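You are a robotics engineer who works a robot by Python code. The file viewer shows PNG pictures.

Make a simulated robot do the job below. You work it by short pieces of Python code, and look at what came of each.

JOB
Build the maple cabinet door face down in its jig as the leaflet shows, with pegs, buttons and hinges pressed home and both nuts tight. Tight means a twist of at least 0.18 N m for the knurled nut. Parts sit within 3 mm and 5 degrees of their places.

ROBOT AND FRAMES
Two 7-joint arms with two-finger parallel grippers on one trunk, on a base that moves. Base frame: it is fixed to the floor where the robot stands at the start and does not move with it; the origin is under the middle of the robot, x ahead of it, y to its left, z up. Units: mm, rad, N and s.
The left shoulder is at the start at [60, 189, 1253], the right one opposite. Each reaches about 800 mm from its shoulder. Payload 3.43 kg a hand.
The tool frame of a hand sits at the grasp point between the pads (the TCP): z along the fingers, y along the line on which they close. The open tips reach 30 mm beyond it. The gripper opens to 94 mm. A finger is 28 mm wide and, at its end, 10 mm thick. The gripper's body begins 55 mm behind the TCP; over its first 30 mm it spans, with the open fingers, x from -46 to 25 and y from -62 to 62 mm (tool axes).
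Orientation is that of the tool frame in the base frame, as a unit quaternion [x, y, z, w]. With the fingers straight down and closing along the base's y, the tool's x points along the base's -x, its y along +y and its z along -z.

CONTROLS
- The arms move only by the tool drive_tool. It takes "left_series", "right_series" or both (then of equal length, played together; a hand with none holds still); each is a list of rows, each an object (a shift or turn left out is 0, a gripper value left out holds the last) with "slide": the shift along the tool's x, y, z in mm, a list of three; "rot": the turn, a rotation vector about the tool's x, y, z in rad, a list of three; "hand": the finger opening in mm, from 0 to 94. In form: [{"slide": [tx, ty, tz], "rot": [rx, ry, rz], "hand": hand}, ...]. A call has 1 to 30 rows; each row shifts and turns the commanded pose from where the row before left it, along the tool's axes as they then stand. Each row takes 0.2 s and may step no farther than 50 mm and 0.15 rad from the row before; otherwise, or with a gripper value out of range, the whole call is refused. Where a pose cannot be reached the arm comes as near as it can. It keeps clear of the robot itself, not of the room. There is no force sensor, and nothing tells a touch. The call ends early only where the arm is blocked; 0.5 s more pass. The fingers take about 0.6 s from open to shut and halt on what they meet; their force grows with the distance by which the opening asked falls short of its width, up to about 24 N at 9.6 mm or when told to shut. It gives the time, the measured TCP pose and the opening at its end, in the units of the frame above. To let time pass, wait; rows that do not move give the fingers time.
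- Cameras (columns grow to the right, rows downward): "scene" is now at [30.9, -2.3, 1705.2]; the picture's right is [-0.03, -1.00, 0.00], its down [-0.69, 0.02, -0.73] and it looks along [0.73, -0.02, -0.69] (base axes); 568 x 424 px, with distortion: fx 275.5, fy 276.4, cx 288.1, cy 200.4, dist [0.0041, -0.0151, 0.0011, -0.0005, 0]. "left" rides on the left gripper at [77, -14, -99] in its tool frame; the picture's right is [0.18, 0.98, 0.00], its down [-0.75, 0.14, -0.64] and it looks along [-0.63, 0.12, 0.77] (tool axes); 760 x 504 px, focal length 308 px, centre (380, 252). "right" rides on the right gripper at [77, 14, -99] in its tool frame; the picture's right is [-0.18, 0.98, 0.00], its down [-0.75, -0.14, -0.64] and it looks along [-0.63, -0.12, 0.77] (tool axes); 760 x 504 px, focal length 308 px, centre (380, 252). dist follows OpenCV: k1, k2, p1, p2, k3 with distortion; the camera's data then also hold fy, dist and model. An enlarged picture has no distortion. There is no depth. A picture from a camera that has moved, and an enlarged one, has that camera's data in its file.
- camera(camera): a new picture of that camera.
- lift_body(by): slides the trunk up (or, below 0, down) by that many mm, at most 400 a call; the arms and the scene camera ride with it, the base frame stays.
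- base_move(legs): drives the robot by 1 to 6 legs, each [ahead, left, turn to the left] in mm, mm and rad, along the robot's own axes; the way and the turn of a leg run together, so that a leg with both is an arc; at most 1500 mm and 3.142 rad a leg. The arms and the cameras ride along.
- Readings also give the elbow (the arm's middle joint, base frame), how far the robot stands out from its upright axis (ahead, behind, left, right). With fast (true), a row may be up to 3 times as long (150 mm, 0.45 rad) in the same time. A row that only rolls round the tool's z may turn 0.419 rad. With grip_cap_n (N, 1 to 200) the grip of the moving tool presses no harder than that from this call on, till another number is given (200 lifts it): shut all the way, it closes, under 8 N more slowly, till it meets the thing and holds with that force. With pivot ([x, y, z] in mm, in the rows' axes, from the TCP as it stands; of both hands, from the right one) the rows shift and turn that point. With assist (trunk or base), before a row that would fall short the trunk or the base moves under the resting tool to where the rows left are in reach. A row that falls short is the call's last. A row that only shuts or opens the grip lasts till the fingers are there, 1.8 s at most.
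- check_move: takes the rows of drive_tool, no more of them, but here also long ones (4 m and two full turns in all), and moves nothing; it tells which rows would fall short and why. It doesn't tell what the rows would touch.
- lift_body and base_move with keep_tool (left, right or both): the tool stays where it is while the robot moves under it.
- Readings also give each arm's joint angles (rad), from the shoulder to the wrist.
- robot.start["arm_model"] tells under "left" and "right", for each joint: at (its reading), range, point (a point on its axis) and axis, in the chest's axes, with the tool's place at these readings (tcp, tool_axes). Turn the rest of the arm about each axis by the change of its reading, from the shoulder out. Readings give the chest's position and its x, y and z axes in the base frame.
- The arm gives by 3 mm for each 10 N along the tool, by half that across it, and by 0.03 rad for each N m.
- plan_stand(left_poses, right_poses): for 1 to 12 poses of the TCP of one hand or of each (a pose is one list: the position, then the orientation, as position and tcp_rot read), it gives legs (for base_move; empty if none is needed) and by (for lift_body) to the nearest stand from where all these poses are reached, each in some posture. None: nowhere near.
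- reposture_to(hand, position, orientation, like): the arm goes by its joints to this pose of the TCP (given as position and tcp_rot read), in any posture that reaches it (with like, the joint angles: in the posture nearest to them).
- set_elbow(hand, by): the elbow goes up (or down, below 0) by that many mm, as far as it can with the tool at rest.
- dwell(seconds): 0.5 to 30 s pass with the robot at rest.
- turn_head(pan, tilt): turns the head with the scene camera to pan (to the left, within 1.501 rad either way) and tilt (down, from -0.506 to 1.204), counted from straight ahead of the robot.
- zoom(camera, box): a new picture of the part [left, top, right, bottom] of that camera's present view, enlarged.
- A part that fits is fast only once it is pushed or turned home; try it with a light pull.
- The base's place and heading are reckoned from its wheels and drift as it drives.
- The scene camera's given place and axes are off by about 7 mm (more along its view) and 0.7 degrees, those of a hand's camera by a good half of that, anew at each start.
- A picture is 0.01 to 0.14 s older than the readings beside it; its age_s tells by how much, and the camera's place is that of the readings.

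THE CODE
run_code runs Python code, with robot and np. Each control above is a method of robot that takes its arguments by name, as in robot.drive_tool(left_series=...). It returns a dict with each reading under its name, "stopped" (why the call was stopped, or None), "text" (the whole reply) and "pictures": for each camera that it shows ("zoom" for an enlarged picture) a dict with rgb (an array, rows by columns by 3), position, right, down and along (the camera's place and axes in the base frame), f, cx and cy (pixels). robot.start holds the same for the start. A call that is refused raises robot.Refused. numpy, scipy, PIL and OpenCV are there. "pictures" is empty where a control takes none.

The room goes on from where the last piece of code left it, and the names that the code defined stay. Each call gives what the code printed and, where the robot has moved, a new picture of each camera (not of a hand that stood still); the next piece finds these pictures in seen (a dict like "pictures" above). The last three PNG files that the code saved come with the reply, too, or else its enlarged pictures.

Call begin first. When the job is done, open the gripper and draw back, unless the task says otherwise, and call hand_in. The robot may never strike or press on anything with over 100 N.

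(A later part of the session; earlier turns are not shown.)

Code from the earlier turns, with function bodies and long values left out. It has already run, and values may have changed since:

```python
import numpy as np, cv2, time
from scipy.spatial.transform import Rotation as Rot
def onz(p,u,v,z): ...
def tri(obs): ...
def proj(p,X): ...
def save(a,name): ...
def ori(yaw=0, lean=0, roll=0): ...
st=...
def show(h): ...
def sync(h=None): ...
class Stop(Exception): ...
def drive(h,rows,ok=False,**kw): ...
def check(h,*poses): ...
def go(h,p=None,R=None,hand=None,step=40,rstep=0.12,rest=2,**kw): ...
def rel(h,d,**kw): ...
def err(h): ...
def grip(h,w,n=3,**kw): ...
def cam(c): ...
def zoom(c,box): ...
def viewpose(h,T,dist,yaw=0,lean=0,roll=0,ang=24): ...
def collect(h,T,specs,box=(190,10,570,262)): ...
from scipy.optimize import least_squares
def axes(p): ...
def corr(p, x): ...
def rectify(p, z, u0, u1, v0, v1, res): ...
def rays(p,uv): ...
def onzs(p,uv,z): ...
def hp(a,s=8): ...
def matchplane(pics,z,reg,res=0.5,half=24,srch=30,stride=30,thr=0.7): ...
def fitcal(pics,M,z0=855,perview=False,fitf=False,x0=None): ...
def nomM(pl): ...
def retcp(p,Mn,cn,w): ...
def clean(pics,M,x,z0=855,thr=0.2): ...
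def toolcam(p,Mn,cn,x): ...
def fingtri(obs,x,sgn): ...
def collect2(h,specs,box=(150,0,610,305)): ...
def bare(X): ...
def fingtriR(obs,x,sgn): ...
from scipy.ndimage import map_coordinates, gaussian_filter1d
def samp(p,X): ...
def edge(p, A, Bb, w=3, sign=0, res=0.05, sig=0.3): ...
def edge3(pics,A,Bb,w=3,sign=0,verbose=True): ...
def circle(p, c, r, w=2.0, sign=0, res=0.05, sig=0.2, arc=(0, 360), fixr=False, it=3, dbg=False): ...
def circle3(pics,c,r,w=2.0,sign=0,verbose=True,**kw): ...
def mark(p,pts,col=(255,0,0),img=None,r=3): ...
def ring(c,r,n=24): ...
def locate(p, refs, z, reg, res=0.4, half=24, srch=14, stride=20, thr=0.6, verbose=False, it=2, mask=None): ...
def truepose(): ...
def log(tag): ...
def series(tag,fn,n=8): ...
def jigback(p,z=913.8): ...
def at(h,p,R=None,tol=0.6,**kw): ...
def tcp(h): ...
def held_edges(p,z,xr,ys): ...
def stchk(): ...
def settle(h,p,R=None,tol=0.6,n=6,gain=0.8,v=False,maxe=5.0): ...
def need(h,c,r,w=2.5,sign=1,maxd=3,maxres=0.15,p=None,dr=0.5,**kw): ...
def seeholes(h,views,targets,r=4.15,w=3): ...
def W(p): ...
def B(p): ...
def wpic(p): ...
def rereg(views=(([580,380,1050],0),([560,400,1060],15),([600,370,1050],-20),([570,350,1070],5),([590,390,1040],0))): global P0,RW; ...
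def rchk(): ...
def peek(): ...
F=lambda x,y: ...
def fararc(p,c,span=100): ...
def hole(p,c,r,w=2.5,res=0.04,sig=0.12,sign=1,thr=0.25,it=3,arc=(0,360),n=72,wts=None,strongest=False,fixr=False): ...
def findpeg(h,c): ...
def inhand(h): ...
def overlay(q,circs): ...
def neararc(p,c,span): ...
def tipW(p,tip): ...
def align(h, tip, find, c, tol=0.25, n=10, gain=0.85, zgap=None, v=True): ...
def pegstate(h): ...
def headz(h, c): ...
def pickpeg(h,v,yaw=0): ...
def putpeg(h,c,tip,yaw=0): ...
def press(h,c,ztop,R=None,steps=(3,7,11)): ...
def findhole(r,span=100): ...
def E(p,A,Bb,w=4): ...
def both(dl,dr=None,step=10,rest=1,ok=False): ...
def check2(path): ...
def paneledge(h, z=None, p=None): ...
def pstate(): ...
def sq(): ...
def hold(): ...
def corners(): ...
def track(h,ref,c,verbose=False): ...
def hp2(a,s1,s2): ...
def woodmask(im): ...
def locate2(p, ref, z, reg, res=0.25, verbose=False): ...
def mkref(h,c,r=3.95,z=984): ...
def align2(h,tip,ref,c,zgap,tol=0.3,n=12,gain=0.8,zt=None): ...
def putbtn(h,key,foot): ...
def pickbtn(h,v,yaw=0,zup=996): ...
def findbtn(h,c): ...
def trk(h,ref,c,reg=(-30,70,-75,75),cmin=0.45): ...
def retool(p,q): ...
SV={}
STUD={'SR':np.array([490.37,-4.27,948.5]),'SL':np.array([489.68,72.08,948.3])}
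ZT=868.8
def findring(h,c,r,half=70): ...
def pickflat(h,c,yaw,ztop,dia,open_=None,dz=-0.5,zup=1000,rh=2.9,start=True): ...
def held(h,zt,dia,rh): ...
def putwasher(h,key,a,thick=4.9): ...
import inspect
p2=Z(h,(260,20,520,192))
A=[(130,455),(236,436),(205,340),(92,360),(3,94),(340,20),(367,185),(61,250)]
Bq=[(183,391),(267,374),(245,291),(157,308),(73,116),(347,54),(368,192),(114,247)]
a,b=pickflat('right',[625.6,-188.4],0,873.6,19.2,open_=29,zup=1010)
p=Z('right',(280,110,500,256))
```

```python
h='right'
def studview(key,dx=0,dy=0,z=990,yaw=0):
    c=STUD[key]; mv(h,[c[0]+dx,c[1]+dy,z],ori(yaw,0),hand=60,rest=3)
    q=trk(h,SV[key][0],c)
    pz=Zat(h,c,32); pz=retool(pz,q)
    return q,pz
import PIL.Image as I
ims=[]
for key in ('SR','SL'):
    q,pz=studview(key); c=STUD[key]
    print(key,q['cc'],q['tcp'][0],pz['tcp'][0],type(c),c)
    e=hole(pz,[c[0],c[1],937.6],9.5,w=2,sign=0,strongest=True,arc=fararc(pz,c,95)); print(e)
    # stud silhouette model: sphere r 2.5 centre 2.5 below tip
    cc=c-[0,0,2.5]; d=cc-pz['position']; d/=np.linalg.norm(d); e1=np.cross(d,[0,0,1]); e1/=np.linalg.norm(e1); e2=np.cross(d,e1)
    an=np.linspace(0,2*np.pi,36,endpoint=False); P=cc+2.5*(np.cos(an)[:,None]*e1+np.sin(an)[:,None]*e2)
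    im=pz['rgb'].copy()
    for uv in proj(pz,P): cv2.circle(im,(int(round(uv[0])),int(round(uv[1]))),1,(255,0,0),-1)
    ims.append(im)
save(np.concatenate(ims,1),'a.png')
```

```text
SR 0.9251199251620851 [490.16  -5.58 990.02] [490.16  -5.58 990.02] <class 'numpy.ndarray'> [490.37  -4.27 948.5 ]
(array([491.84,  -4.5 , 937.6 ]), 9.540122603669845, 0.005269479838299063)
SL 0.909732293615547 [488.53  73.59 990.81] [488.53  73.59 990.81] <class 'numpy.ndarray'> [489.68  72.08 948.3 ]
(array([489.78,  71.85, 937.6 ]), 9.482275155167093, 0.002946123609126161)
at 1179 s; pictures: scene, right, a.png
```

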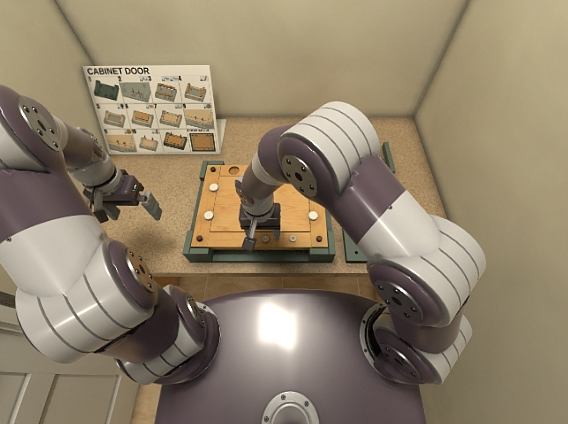

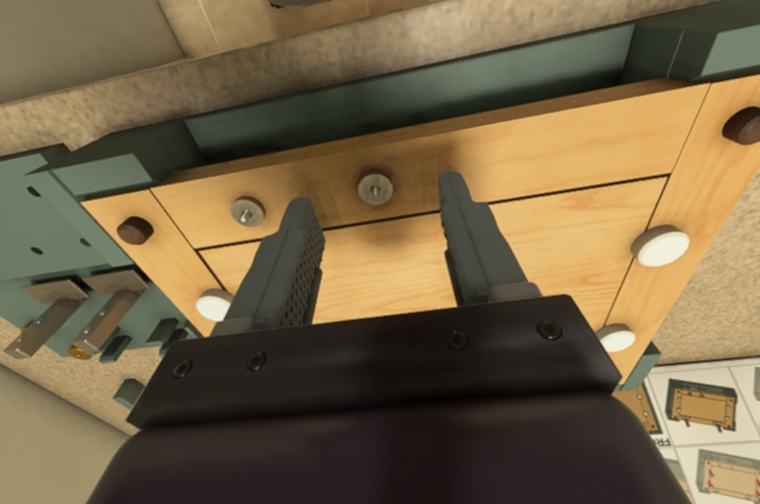

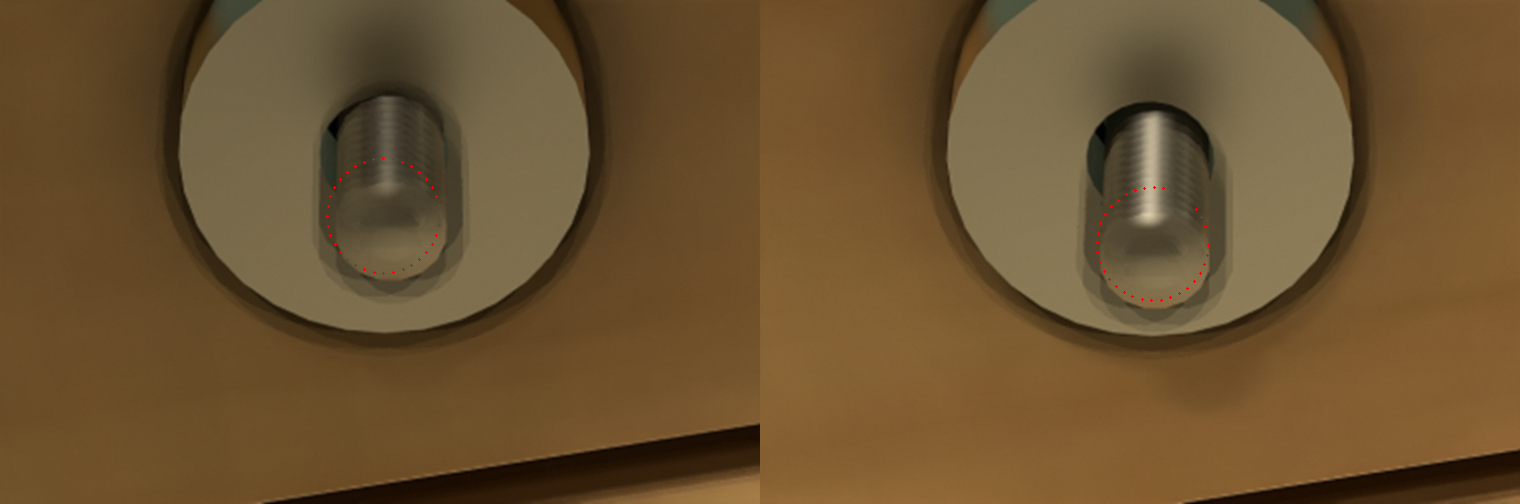

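```python
STUD['SR']=np.array([490.7,-4.05,948.5]); STUD['SL']=np.array([490.05,72.2,948.3])
mv(h,[490,60,1030],ori(0,0),rest=0)
c=np.array([629.8,-358.0,880.8])
mv(h,[c[0],c[1],1020],ori(0,0),hand=38,rest=0)
at(h,[c[0],c[1],c[2]+62],ori(0,0),step=25,tol=1.2)
p=Zat(h,c,70); e=hole(p,c,12.8,w=3,sign=-1,thr=0.4,strongest=True,arc=fararc(p,c,95)); e2=hole(p,c,2.5,w=1.5,sign=0,thr=0.25); print(e,e2)
save(overlay(p,[(x[0],x[1]) for x in (e,e2) if x is not None]),'a.png'); show(h)
```

```text
(array([ 630.32, -358.33,  880.8 ]), 12.554083033604805, 0.07817792293825576) (array([ 630.22, -358.31,  880.8 ]), 2.8321090061613545, 0.004077826807404872)
right p [ 630.78 -357.62  944.2 ] yaw/lean/roll [ 0.23 -0.09  0.13] gap 37.8 q [0.403, 0.714, 0.466, 1.382, 0.005, 0.581, -0.405] elb [ 465. -292. 1360.] t 1188.1
at 1188 s; pictures: scene, right, a.png
```

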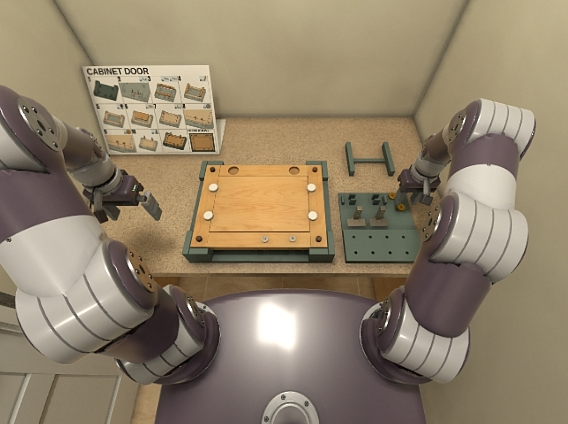

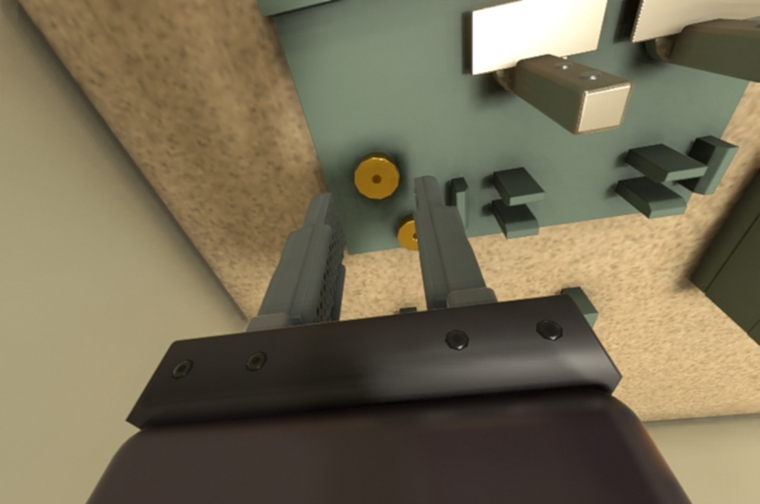

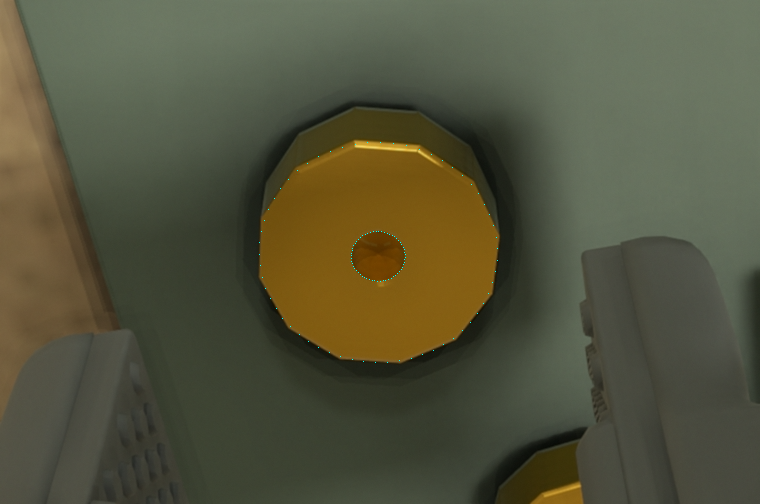

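```python
def nutfit(p,c,ap=12.4,w=1.6,arc=(0,360),verbose=True):
    # 12-gon fit to the edge of the top face, by brass colour
    c=np.array(c,float); a=np.radians(np.arange(arc[0],arc[1],2.0)); D=np.stack([np.cos(a),np.sin(a),0*a],1); res=0.04
    s=np.arange(ap-w-.6,ap+w+.6,res); v,ok=samp(p,c+D[:,None,:]*s[None,:,None])
    px=np.linalg.norm(c-p['position'])/p['f']; sig=max(0.12,0.7*px)
    g=-gaussian_filter1d(v[...,0]-v[...,2],sig/res,axis=1,order=1,mode='nearest'); g[:,np.abs(s-ap)>w]=0
    k=g.argmax(1); good=ok.all(1)&(g.max(1)>0.3*np.percentile(g.max(1),80)); P=(c+D*s[k][:,None])[good,:2]
    def f(x):
        d=P-x[:2]; th=np.arctan2(d[:,1],d[:,0]); ph=(th-x[3]+np.pi/12)%(np.pi/6)-np.pi/12
        return np.linalg.norm(d,axis=1)*np.cos(ph)-x[2]
    best=min((least_squares(f,[c[0],c[1],ap,ph0],loss='cauchy',f_scale=0.05) for ph0 in np.radians([0,7.5,15,22.5])),key=lambda s:s.cost)
    x=best.x; ph=(np.degrees(x[3])+15)%30-15
    if verbose: print('  nut',x[:2].round(2),'apothem %.2f flat normal %.1f res %.3f n %d'%(x[2],ph,np.median(np.abs(best.fun)),len(P)))
    return np.array([x[0],x[1],c[2]]),x[2],ph
cN,ap,ph=nutfit(p,e2[0])
```

```text
nut [ 630.32 -358.31] apothem 12.64 flat normal -14.8 res 0.031 n 180
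at 1188 s; pictures: none, as the robot has not moved
```

```python
def picknut(h,c,yaw,open_=35,zup=1015):
    R=ori(yaw,0); c=np.array(c,float)
    mv(h,[c[0],c[1],c[2]+52],R,hand=open_,rest=0)
    at(h,[c[0],c[1],c[2]+36],R,step=8,tol=0.7)
    p=Zat(h,c,70); c,ap,ph=nutfit(p,c); t=p['tcp'][0]
    if abs(ap-12.65)>0.4: raise Stop('nut fit')
    rel(h,[0.8*(c[0]-t[0]),0.8*(c[1]-t[1]),ZT+30.7-0.3-t[2]],step=6,rest=0); t=tcp(h); print('  before grip',t,'off',(c-t)[:2])
    return c
def grabnut(h,zup=1015):
    grip(h,0,n=0); g=st.last[h+'_finger_gap']; t=tcp(h); print('  grip at',t,'gap',g)
    if not 21<g<27: raise Stop('not held')
    rel(h,[0,0,15],step=5,rest=0); rel(h,[0,0,zup-t[2]-15],step=30,rest=1)
    zt=t[2]-880.8; return heldnut(h,zt)
def heldnut(h,zt):
    q=intool(Z(h,(310,150,450,242.8)))
    a=hole(q,[0,0,zt],2.83,w=2.5,sign=0,thr=0.2); print('  in hand: hole',a); st.q=overlay(q,[(a[0],a[1])] if a else []); st.qq=q
    return a
cN=picknut(h,cN,15.2)
p=Z(h,(290,140,470,259)); save(p['rgb'],'a.png')
q=intool(p); print(hole(q,[0,0,p['tcp'][0][2]-880.8],2.83,w=2.5,sign=0,thr=0.2))
```

```text
nut [ 629.46 -357.73] apothem 12.64 flat normal -14.6 res 0.036 n 180
  before grip [ 629.46 -358.49  897.69] off [0.   0.75]
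(array([ 1.19,  0.57, 16.89]), 2.94780152293449, 0.07780814199234465)
at 1193 s; pictures: scene, right, a.png
```

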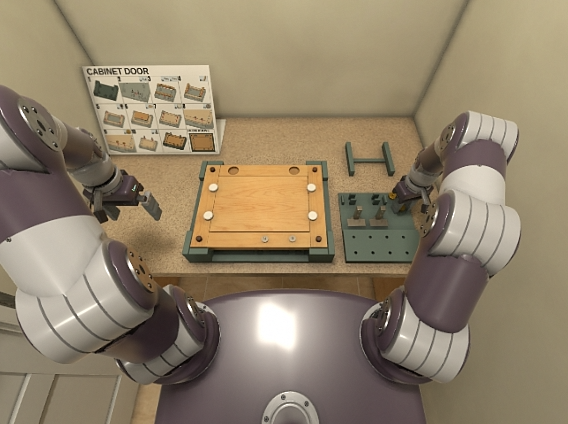

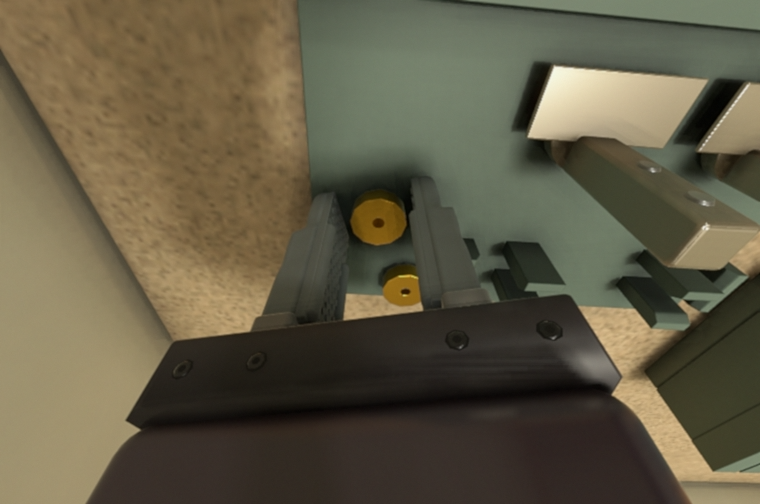

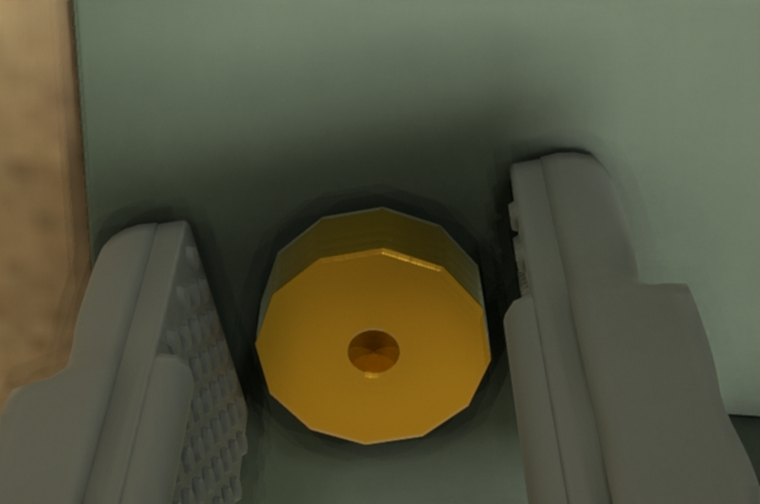

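```python
print(nutfit(q,[0,0,18.6],ap=12.64))
a=grabnut(h); save(st.q,'a.png'); show(h)
for z in (17.5,18.5,19.5): print(z,nutfit(st.qq,[0,0,z],ap=12.64,arc=(100,260)))
```

```text
nut [0.17 0.36] apothem 12.54 flat normal -0.0 res 0.094 n 179
(array([ 0.17,  0.36, 18.6 ]), np.float64(12.539882744722215), np.float64(-0.005942875205263931))
  grip at [ 629.3  -358.53  897.72] gap 24.5
  in hand: hole (array([ 0.85,  0.06, 16.92]), 2.948942557544303, 0.0694600908623988)
right p [ 632.12 -359.42 1015.2 ] yaw/lean/roll [15.02 -0.25 -0.04] gap 24.5 q [0.403, 0.571, 0.412, 1.433, -0.002, 0.726, -0.66] elb [ 441. -280. 1401.] t 1195.8
  nut [ 0.24 -0.09] apothem 12.28 flat normal -0.2 res 0.038 n 21
17.5 (array([ 0.24, -0.09, 17.5 ]), np.float64(12.275255033381955), np.float64(-0.19567082855155604))
  nut [-1.21 -0.53] apothem 11.71 flat normal 3.8 res 0.072 n 25
18.5 (array([-1.21, -0.53, 18.5 ]), np.float64(11.710277703045513), np.float64(3.7826636645948533))
  nut [-1.64 -0.52] apothem 12.08 flat normal 1.2 res 0.053 n 30
19.5 (array([-1.64, -0.52, 19.5 ]), np.float64(12.075436485006962), np.float64(1.1925504580947504))
at 1196 s; pictures: scene, right, a.png
```

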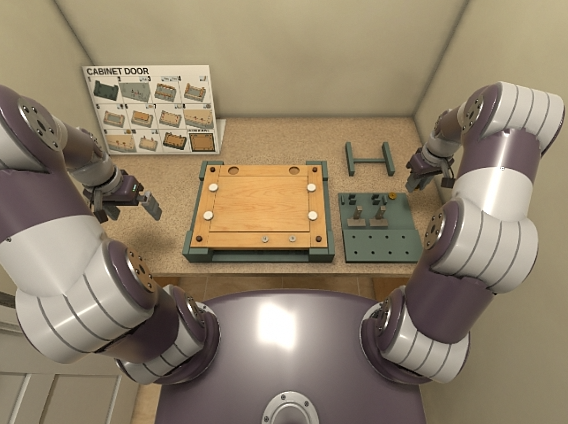

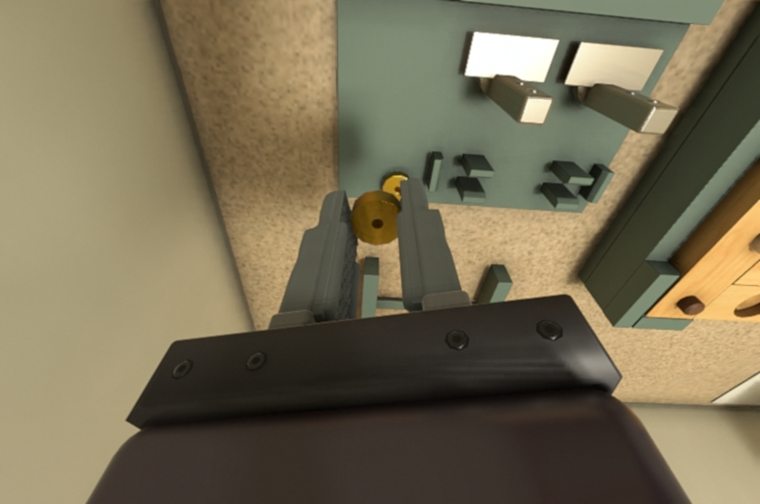

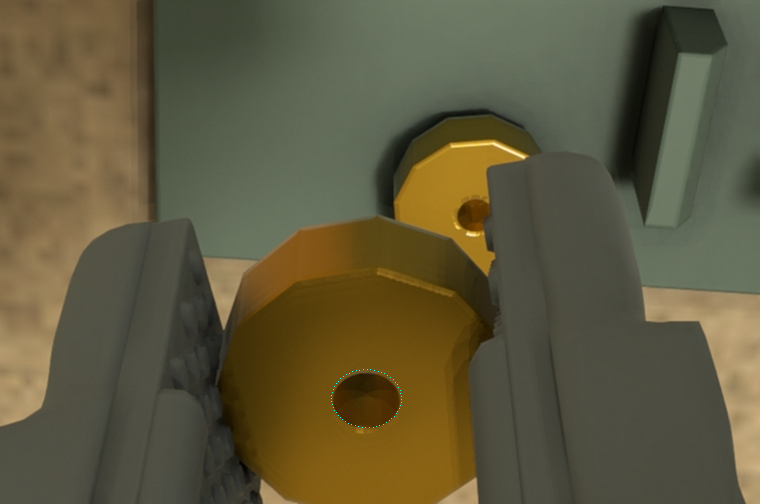

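```python
mv(h,[560,-120,1030],ori(0,0),rest=0)
mv(h,[491,-4,1030],ori(0,0),rest=2)
qq=intool(Z(h,(316,176,436,255.6))); save(qq['rgb'],'a.png')
print(qq['position'],qq['f'])
for z in (17.5,18.5,19.5,20.5): print(z,hole(qq,[0,0,z],2.83,w=2.5,sign=0,thr=0.2,strongest=True))
```

```text
[  79.2   15.8 -100.3] 1950.9
17.5 (array([ 0.19, -0.05, 17.5 ]), 2.8111579459204346, 0.0026934716031377093)
18.5 (array([-0.48, -0.18, 18.5 ]), 2.835136633366491, 0.0032144946032808264)
19.5 (array([-1.15, -0.31, 19.5 ]), 2.859350445030398, 0.003387583784428827)
20.5 (array([-1.82, -0.45, 20.5 ]), 2.88353583569055, 0.00496008493540101)
at 1200 s; pictures: scene, right, a.png
```

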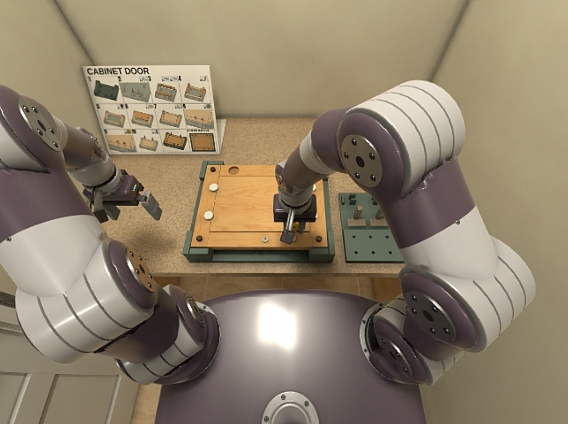

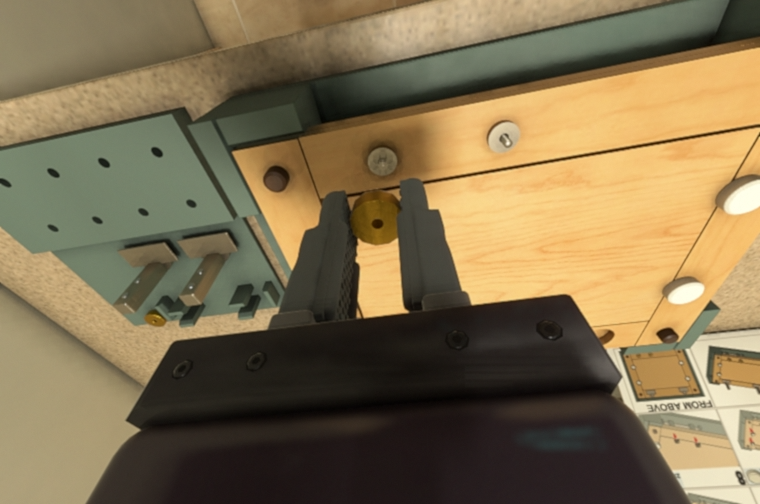

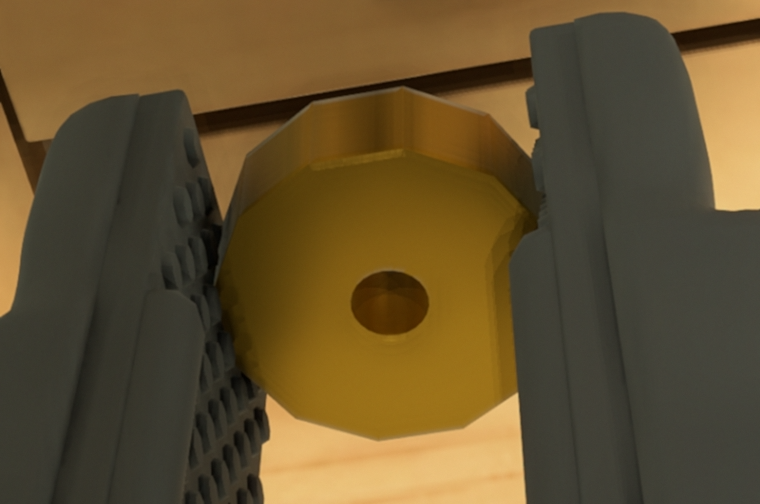

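```python
V=[(402,87),(313,101),(248,153),(490,113)]; VT=[(381,441),(466,428),(298,418)]
print([onz(qq,*v,18.3) for v in VT])
for z in (28.5,29.3,30.3): 
    P=np.array([onz(qq,*v,z) for v in V]); d=P[:,:2]-[-0.35,-0.15]; print(z,np.linalg.norm(d,axis=1),np.degrees(np.arctan2(d[:,1],d[:,0])))
d=np.array([onz(qq,*v,18.3) for v in VT])[:,:2]-[-0.35,-0.15]; print(np.linalg.norm(d,axis=1),np.degrees(np.arctan2(d[:,1],d[:,0])))
```

```text
[array([-12.9 ,  -3.23,  18.3 ]), array([-12.85,   3.46,  18.3 ]), array([-9.51, -9.06, 18.3 ])]
28.5 [12.2  12.38 12.56 12.49] [ 14.97 -16.5  -47.43  47.22]
29.3 [11.77 12.01 12.39 12.16] [ 15.12 -17.62 -49.43  48.61]
30.3 [11.24 11.56 12.19 11.76] [ 15.33 -19.12 -52.    50.46]
[12.92 13.01 12.78] [-166.22  163.88 -135.79]
at 1200 s; pictures: none, as the robot has not moved
```

```python
print(ori(-90,45)[:,2], ori(0,45)[:,2])
for P,R in (([490,260,1020],ori(-90,45)),([490,260,1020],ori(-90,60)),([450,260,1020],ori(-75,50)),([420,240,1020],ori(-60,50))):
    print(P); print(check('left',(P,R)))
```

```text
[ 0.   -0.71 -0.71] [ 0.71  0.   -0.71]
[490, 260, 1020]
every row is in reach
[490, 260, 1020]
left hand would fall short: row 4, 5 (row 4: joint 6 at its end (1 is at the shoulder); short by 9.0 mm and 0.14 rad; another posture of the arm reaches the last pose; with assist the robot looks for a place from which the rows are in reach)
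[450, 260, 1020]
every row is in reach
[420, 240, 1020]
every row is in reach
at 1200 s; pictures: scene
```

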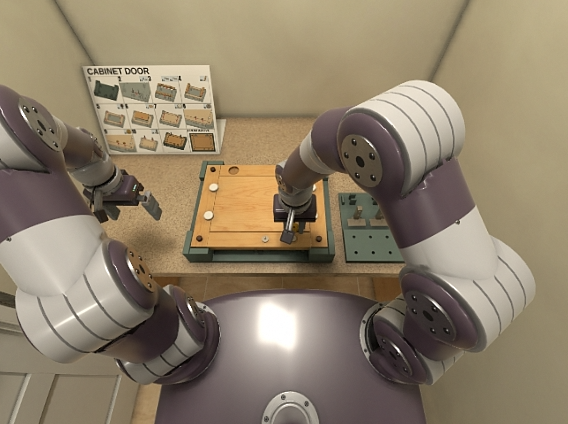

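```python
mv('right',[491,-4,1045],ori(90,0),rest=0)
mv('left',[490,300,1050],ori(-90,45),rest=0)
mv('left',[490,170,1010],ori(-90,45),rest=2)
pl=Zat('left',[491,-4,1020],64); save(pl['rgb'],'a.png'); show('left'); show('right')
```

```text
left p [ 488.9   168.13 1007.5 ] yaw/lean/roll [-90.19  45.1    0.11] gap 93.7 q [0.422, 0.401, 0.686, 1.899, 1.016, 0.86, -2.958] elb [ 418.  282. 1411.] t 1209.1
right p [ 495.34   -1.09 1044.7 ] yaw/lean/roll [89.8  -0.13  0.19] gap 24.5 q [-0.592, 0.101, 0.745, 1.751, 0.003, 0.546, -0.974] elb [ 352. -100. 1464.] t 1209.1
at 1209 s; pictures: scene, right, left, a.png
```

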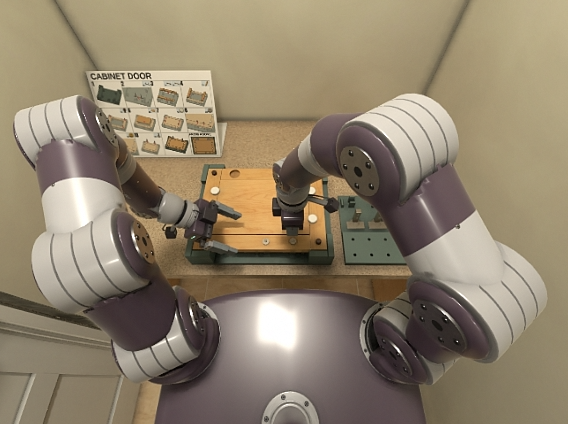

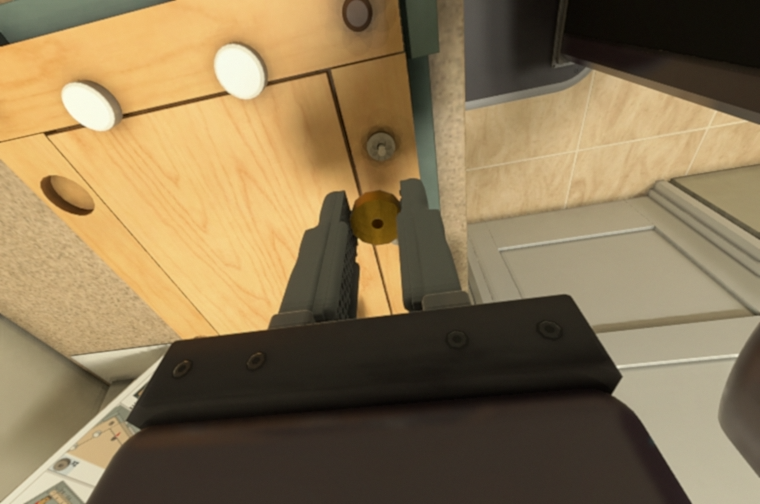

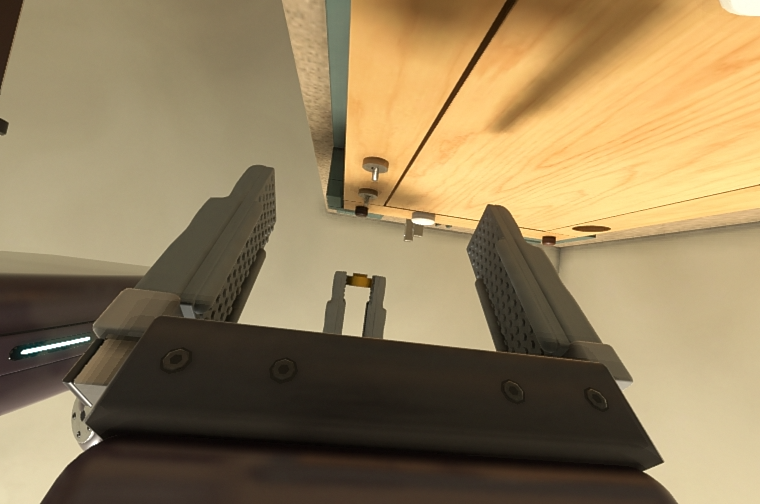

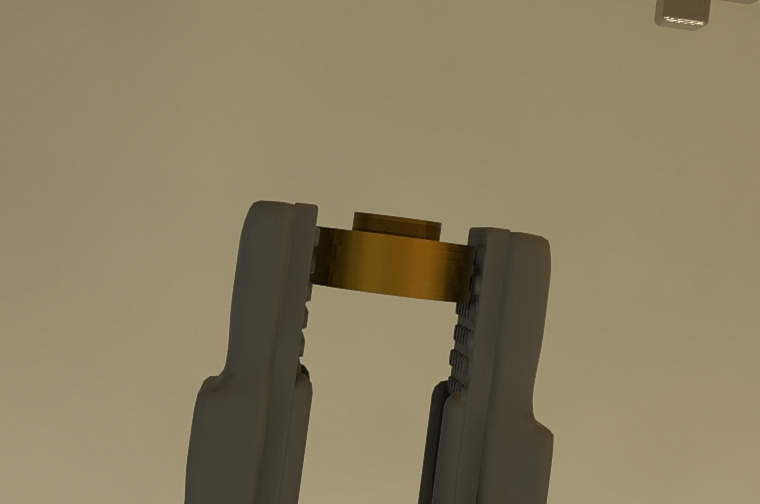

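```python
key='SR'; ref=SV[key][0]; c=STUD[key]; R=ori(0,0); tipN=np.array([-0.35,-0.15,30.3]); T=c-R@tipN
mv(h,[T[0],T[1],1010],R,rest=0); at(h,T+[0,0,6],R,step=10,tol=1.5)
e=align2(h,tipN,ref,c,1.5)
def side(c,half=40,name='a.png'):
    pl=Zat('left',c,half); save(flip(pl['rgb']) if False else np.ascontiguousarray(pl['rgb'][::-1,::-1]),name); return pl
pl=side(c,64); show(h)
```

```text
off [-0.92 -0.46] tip above by 5.8 cc 0.70
  off [-0.22 -0.17] tip above by 1.8 cc 0.68
right p [489.68  -3.85 980.9 ] yaw/lean/roll [-0.13 -0.27 -0.18] gap 24.5 q [-0.595, 0.223, 0.822, 1.709, -0.005, 0.391, 0.609] elb [ 379.  -78. 1425.] t 1217.4
at 1217 s; pictures: scene, right, a.png
```

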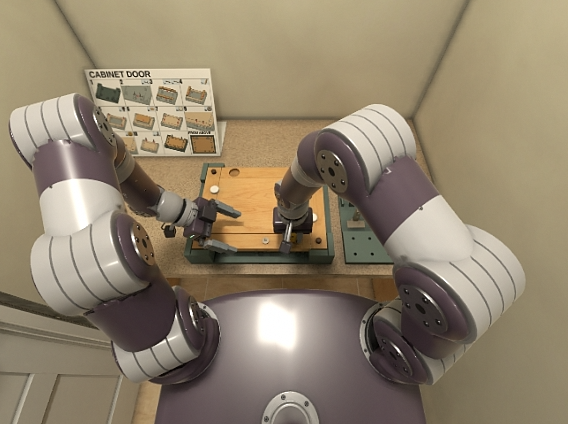

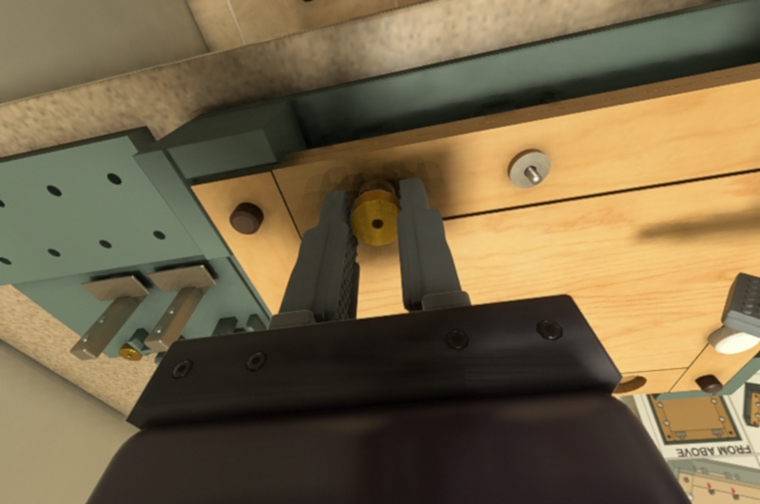

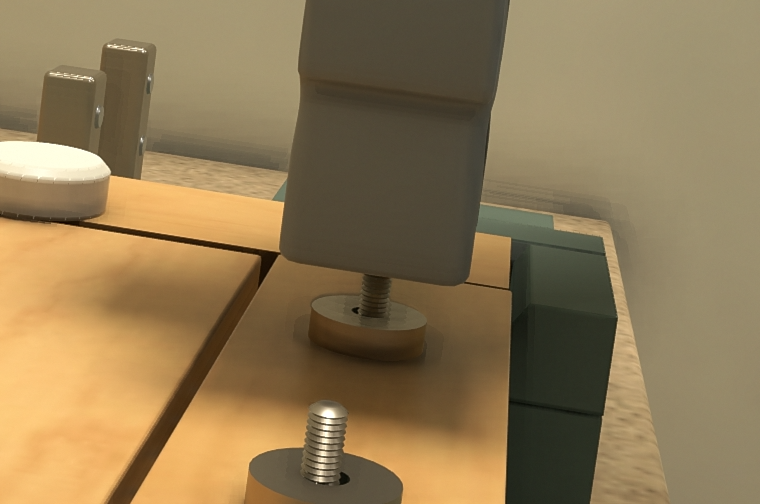

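```python
def nstat(key,tip=None,cmin=0.4):
    tip=tipN if tip is None else tip
    q=trk('right',SV[key][0],STUD[key],cmin=cmin); w=tipW(q,tip); cm=st.cmd['right']
    dy=np.degrees(Rot.from_matrix(q['tcp'][1]@cm[1].T).as_rotvec())
    print('  hub above washer %.2f (below tip %.2f) lag %.2f off'%(w[2]-937.6,STUD[key][2]-w[2],q['tcp'][0][2]-cm[0][2]),(w-STUD[key])[:2],'rot',dy,'cc %.2f'%q['cc']); return q,w
rel(h,[0.2,0.15,-3.0],step=3,rest=1); q,w=nstat('SR')
rel(h,[0,0,-1.5],step=3,rest=1); q,w=nstat('SR')
pl=side(c,64)
```

```text
hub above washer 10.20 (below tip 0.70) lag 0.47 off [0.29 0.99] rot [-0.18  0.18 -0.07] cc 0.62
  hub above washer 9.72 (below tip 1.18) lag 1.49 off [0.32 1.28] rot [-0.26  0.15 -0.08] cc 0.61
at 1219 s; pictures: scene, right, a.png
```

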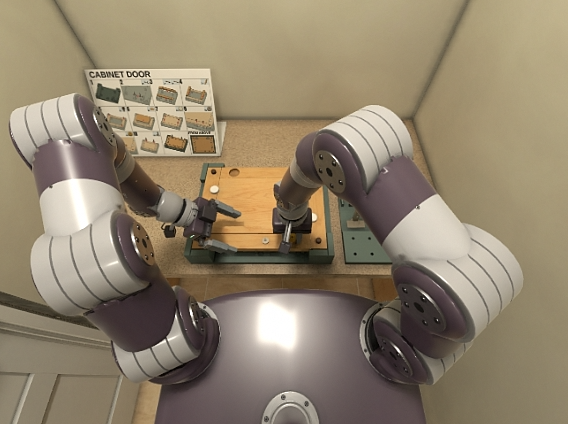

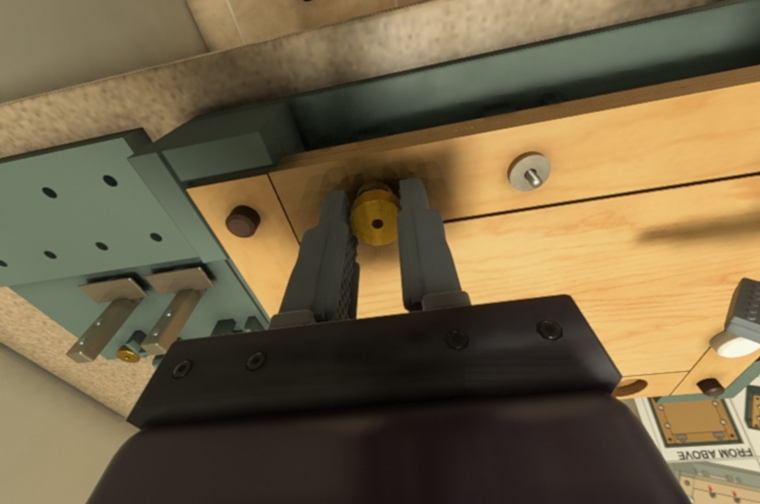

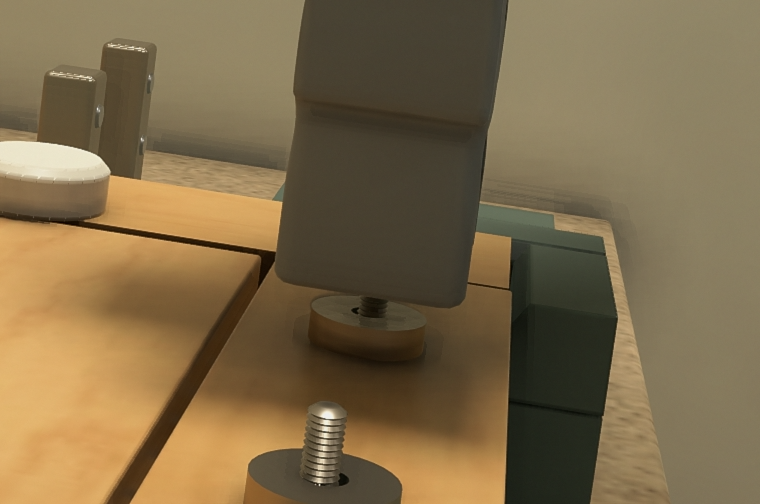

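```python
rel(h,[-0.2,-1.2,0],step=3,rest=1); q,w=nstat('SR')
pl=side(c,64); qq=intool(Z(h,(316,176,436,255.6))); print(hole(qq,[0,0,18.3],2.83,w=2.5,sign=0,thr=0.2,strongest=True)); save(qq['rgb'],'b.png')
```

```text
hub above washer 7.48 (below tip 3.42) lag -0.75 off [ 0.07 -0.46] rot [-0.08  0.29 -0.16] cc 0.58
(array([-0.34, -0.16, 18.3 ]), 2.828834357075034, 0.004973292587585387)
at 1219 s; pictures: scene, a.png, b.png
```

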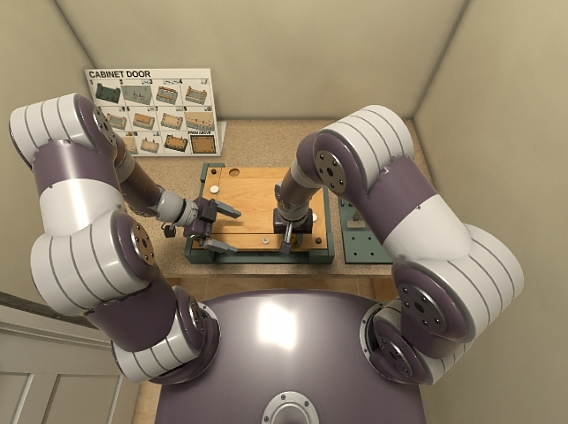

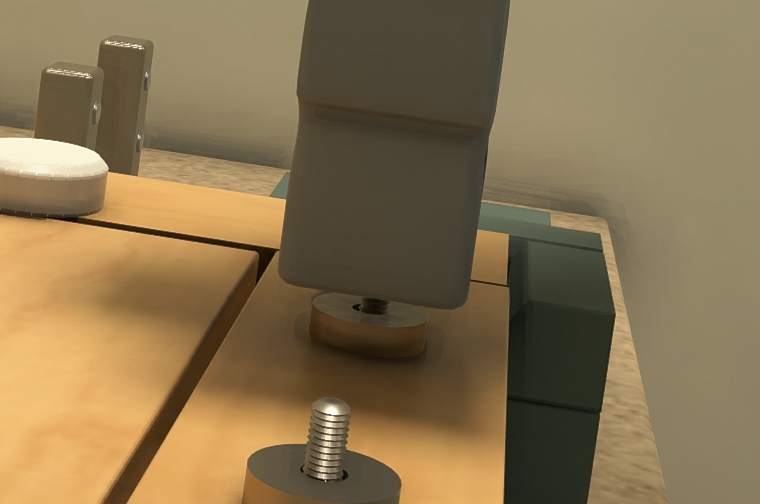

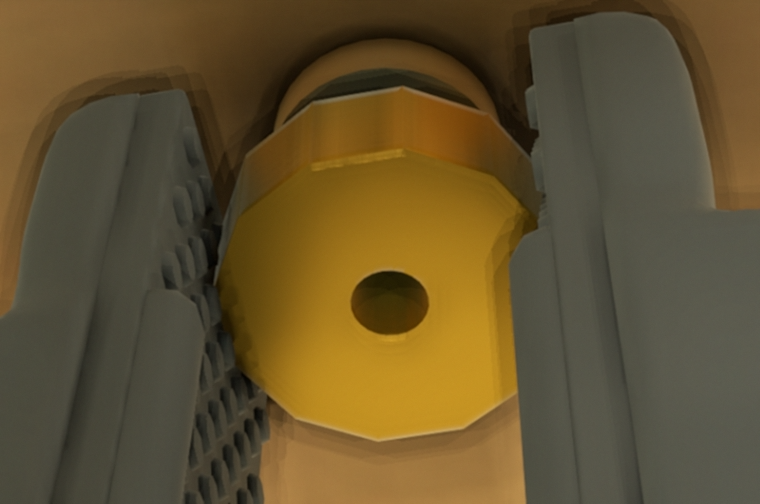

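```python
rel(h,[0,0.2,-2.0],step=3,rest=1); q,w=nstat('SR')
rel(h,[0,0,-1.0],step=3,rest=1); q,w=nstat('SR')
pl=side(c,64)
```

```text
hub above washer 5.87 (below tip 5.03) lag -0.36 off [ 0.63 -0.54] rot [-0.12  0.23 -0.13] cc 0.59
  hub above washer 4.74 (below tip 6.16) lag -0.49 off [ 0.7  -0.87] rot [-0.08  0.28 -0.13] cc 0.59
at 1220 s; pictures: scene, a.png
```

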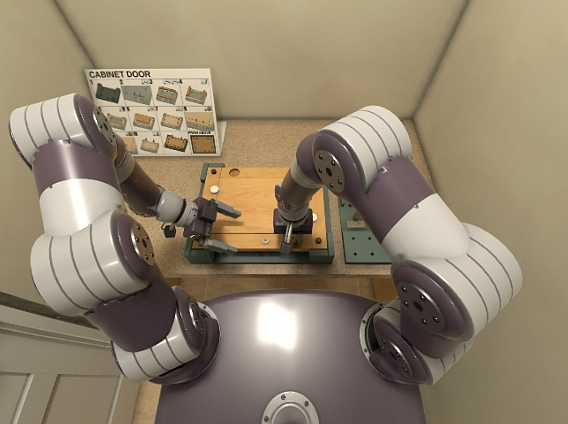

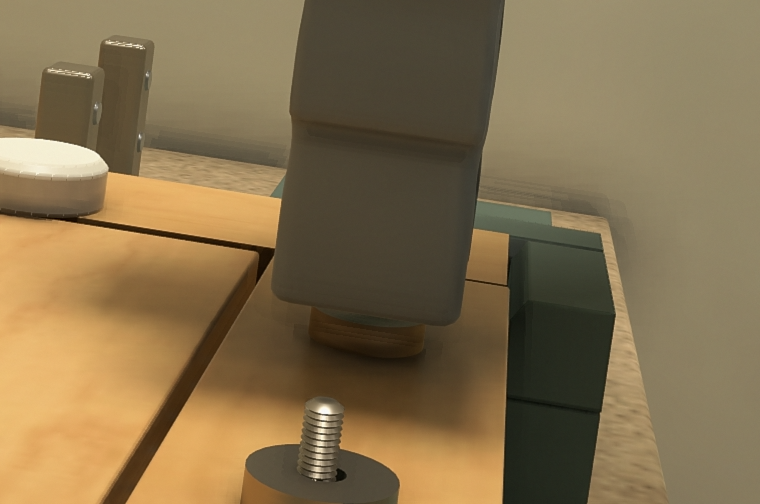

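```python
for k in range(5):
    e=(STUD['SR']-w)[:2]
    rel(h,[0.5*e[0],0.5*e[1],-1.5],step=3,rest=1); q,w=nstat('SR')
    if q['tcp'][0][2]-st.cmd[h][0][2]>1.0: break
pl=side(c,64); qq=intool(Z(h,(316,176,436,255.6))); print(hole(qq,[0,0,18.3],2.83,w=2.5,sign=0,thr=0.2,strongest=True)); save(qq['rgb'],'b.png')
```

```text
hub above washer 2.69 (below tip 8.21) lag -1.04 off [-0.01 -0.67] rot [ 0.05  0.23 -0.15] cc 0.62
  hub above washer 2.66 (below tip 8.24) lag 0.43 off [-0.06 -0.59] rot [-0.04  0.15 -0.15] cc 0.62
  hub above washer 2.64 (below tip 8.26) lag 1.91 off [-0.07 -0.56] rot [-0.04  0.14 -0.15] cc 0.63
(array([-0.31, -0.18, 18.3 ]), 2.8293776486254942, 0.002249947761051363)
at 1222 s; pictures: scene, a.png, b.png
```

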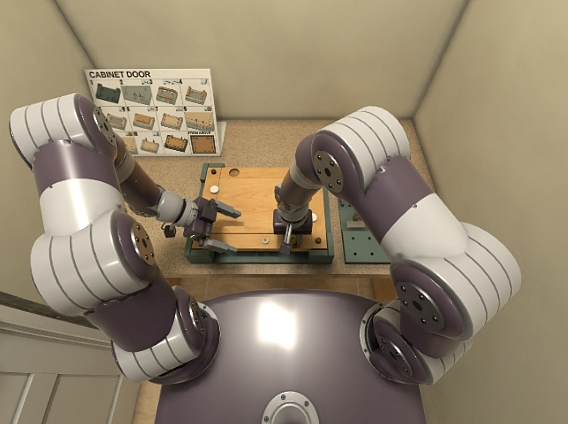

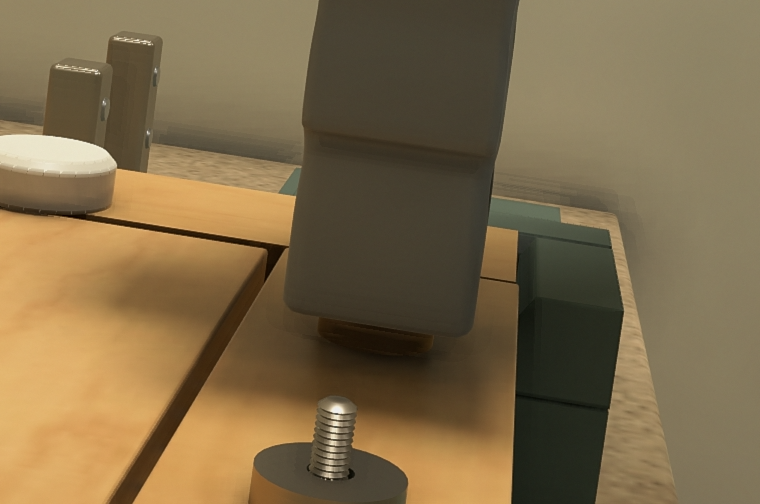

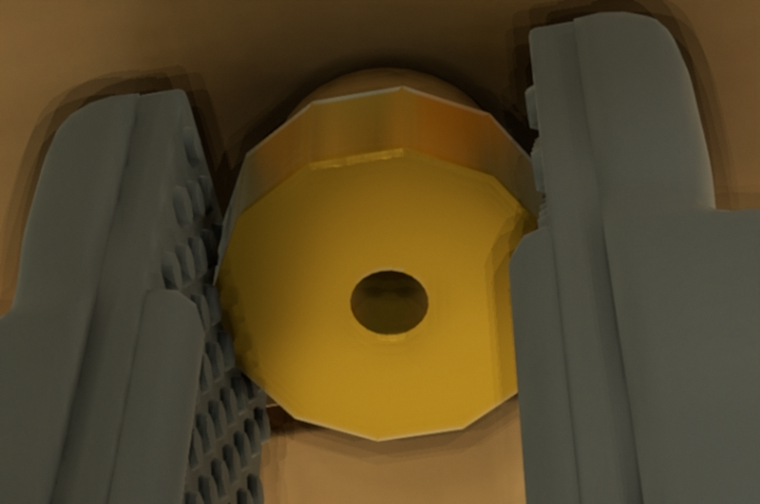

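```python
def twist(h,deg,step=0.3,rest=1,**kw):
    # deg>0: clockwise seen from above (positive about the tool's z)
    a=np.radians(deg); n=max(1,int(np.ceil(abs(a)/step-1e-9)))
    p0,R0=st.cmd[h]
    drive(h,[{'rot':[0,0,float(a/n)]} for _ in range(n)]+[{}]*rest,**kw)
    st.cmd[h]=(p0,R0@Rot.from_rotvec([0,0,a]).as_matrix())
print(st.cmd[h][0], st.cmd[h][1].round(4))
rel(h,[0,0.2,0.7],step=3,rest=0)
twist(h,120,step=0.15); show(h)
try: q,w=nstat('SR',cmin=0.3)
except Stop as e: print(e)
pl=side(c,64); qq=intool(Z(h,(316,176,436,255.6))); print(hole(qq,[0,0,18.3],2.83,w=2.5,sign=0,thr=0.2,strongest=True)); save(qq['rgb'],'b.png')
```

```text
[490.37  -3.42 968.63] [[-1.  0.  0.]
 [ 0.  1.  0.]
 [ 0.  0. -1.]]
right p [490.75  -4.15 970.  ] yaw/lean/roll [-119.9     0.42   -0.21] gap 24.5 q [-0.595, 0.258, 0.817, 1.703, 0.002, 0.367, 2.693] elb [ 384.  -77. 1419.] t 1225.4
  hub above washer 3.21 (below tip 7.69) lag 1.77 off [-0.16  0.  ] rot [-0.25  0.45 -0.04] cc 0.73
(array([-0.35, -0.16, 18.3 ]), 2.8289086473779923, 0.007394457297933421)
at 1225 s; pictures: scene, right, a.png, b.png
```

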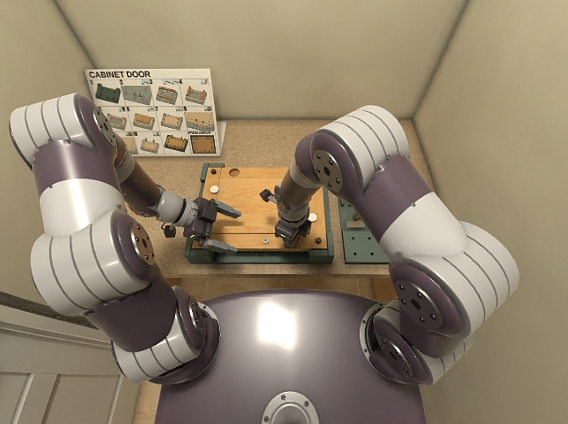

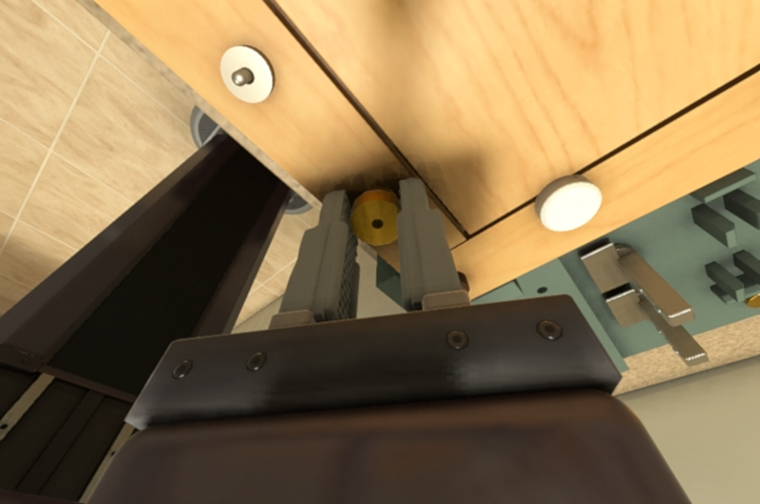

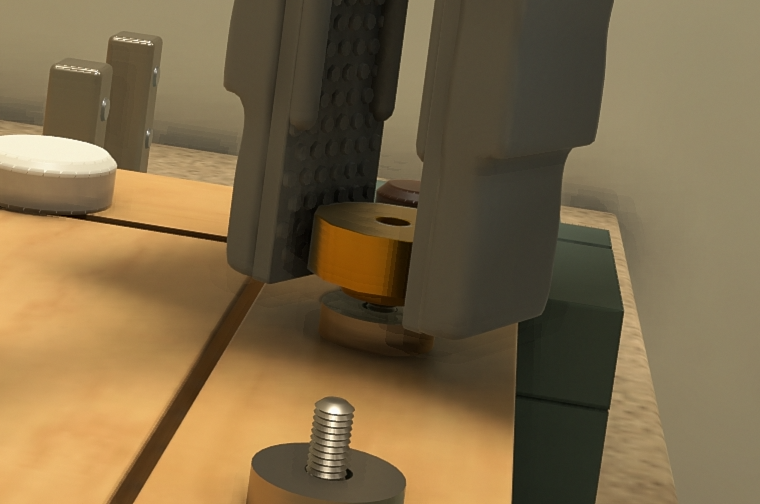

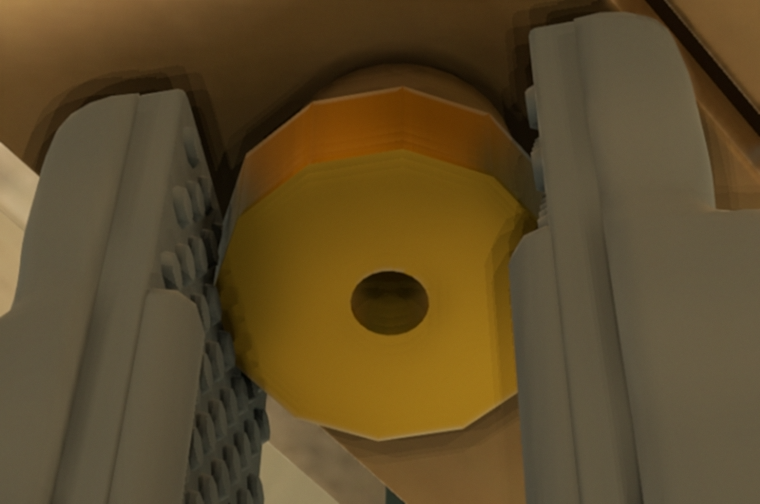

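```python
rel(h,[0,0,1.0],step=3,rest=0)
grip(h,38,n=1)
twist(h,-210,step=0.4,rest=2); show(h)
pl=side(c,64); SIDE=[pl]
qq=Zat(h,[c[0],c[1],952],60); save(qq['rgb'],'b.png'); print(nutfit(qq,[c[0],c[1],952.2],ap=12.64))
```

```text
right p [489.85  -2.85 971.7 ] yaw/lean/roll [89.96 -0.29  0.22] gap 38.3 q [-0.6, 0.271, 0.792, 1.726, -0.007, 0.358, -0.956] elb [ 383.  -74. 1417.] t 1229.1
  nut [490.36  -4.51] apothem 12.60 flat normal 0.1 res 0.030 n 179
(array([490.36,  -4.51, 952.2 ]), np.float64(12.600449040204975), np.float64(0.052917138086881366))
at 1229 s; pictures: scene, right, a.png, b.png
```

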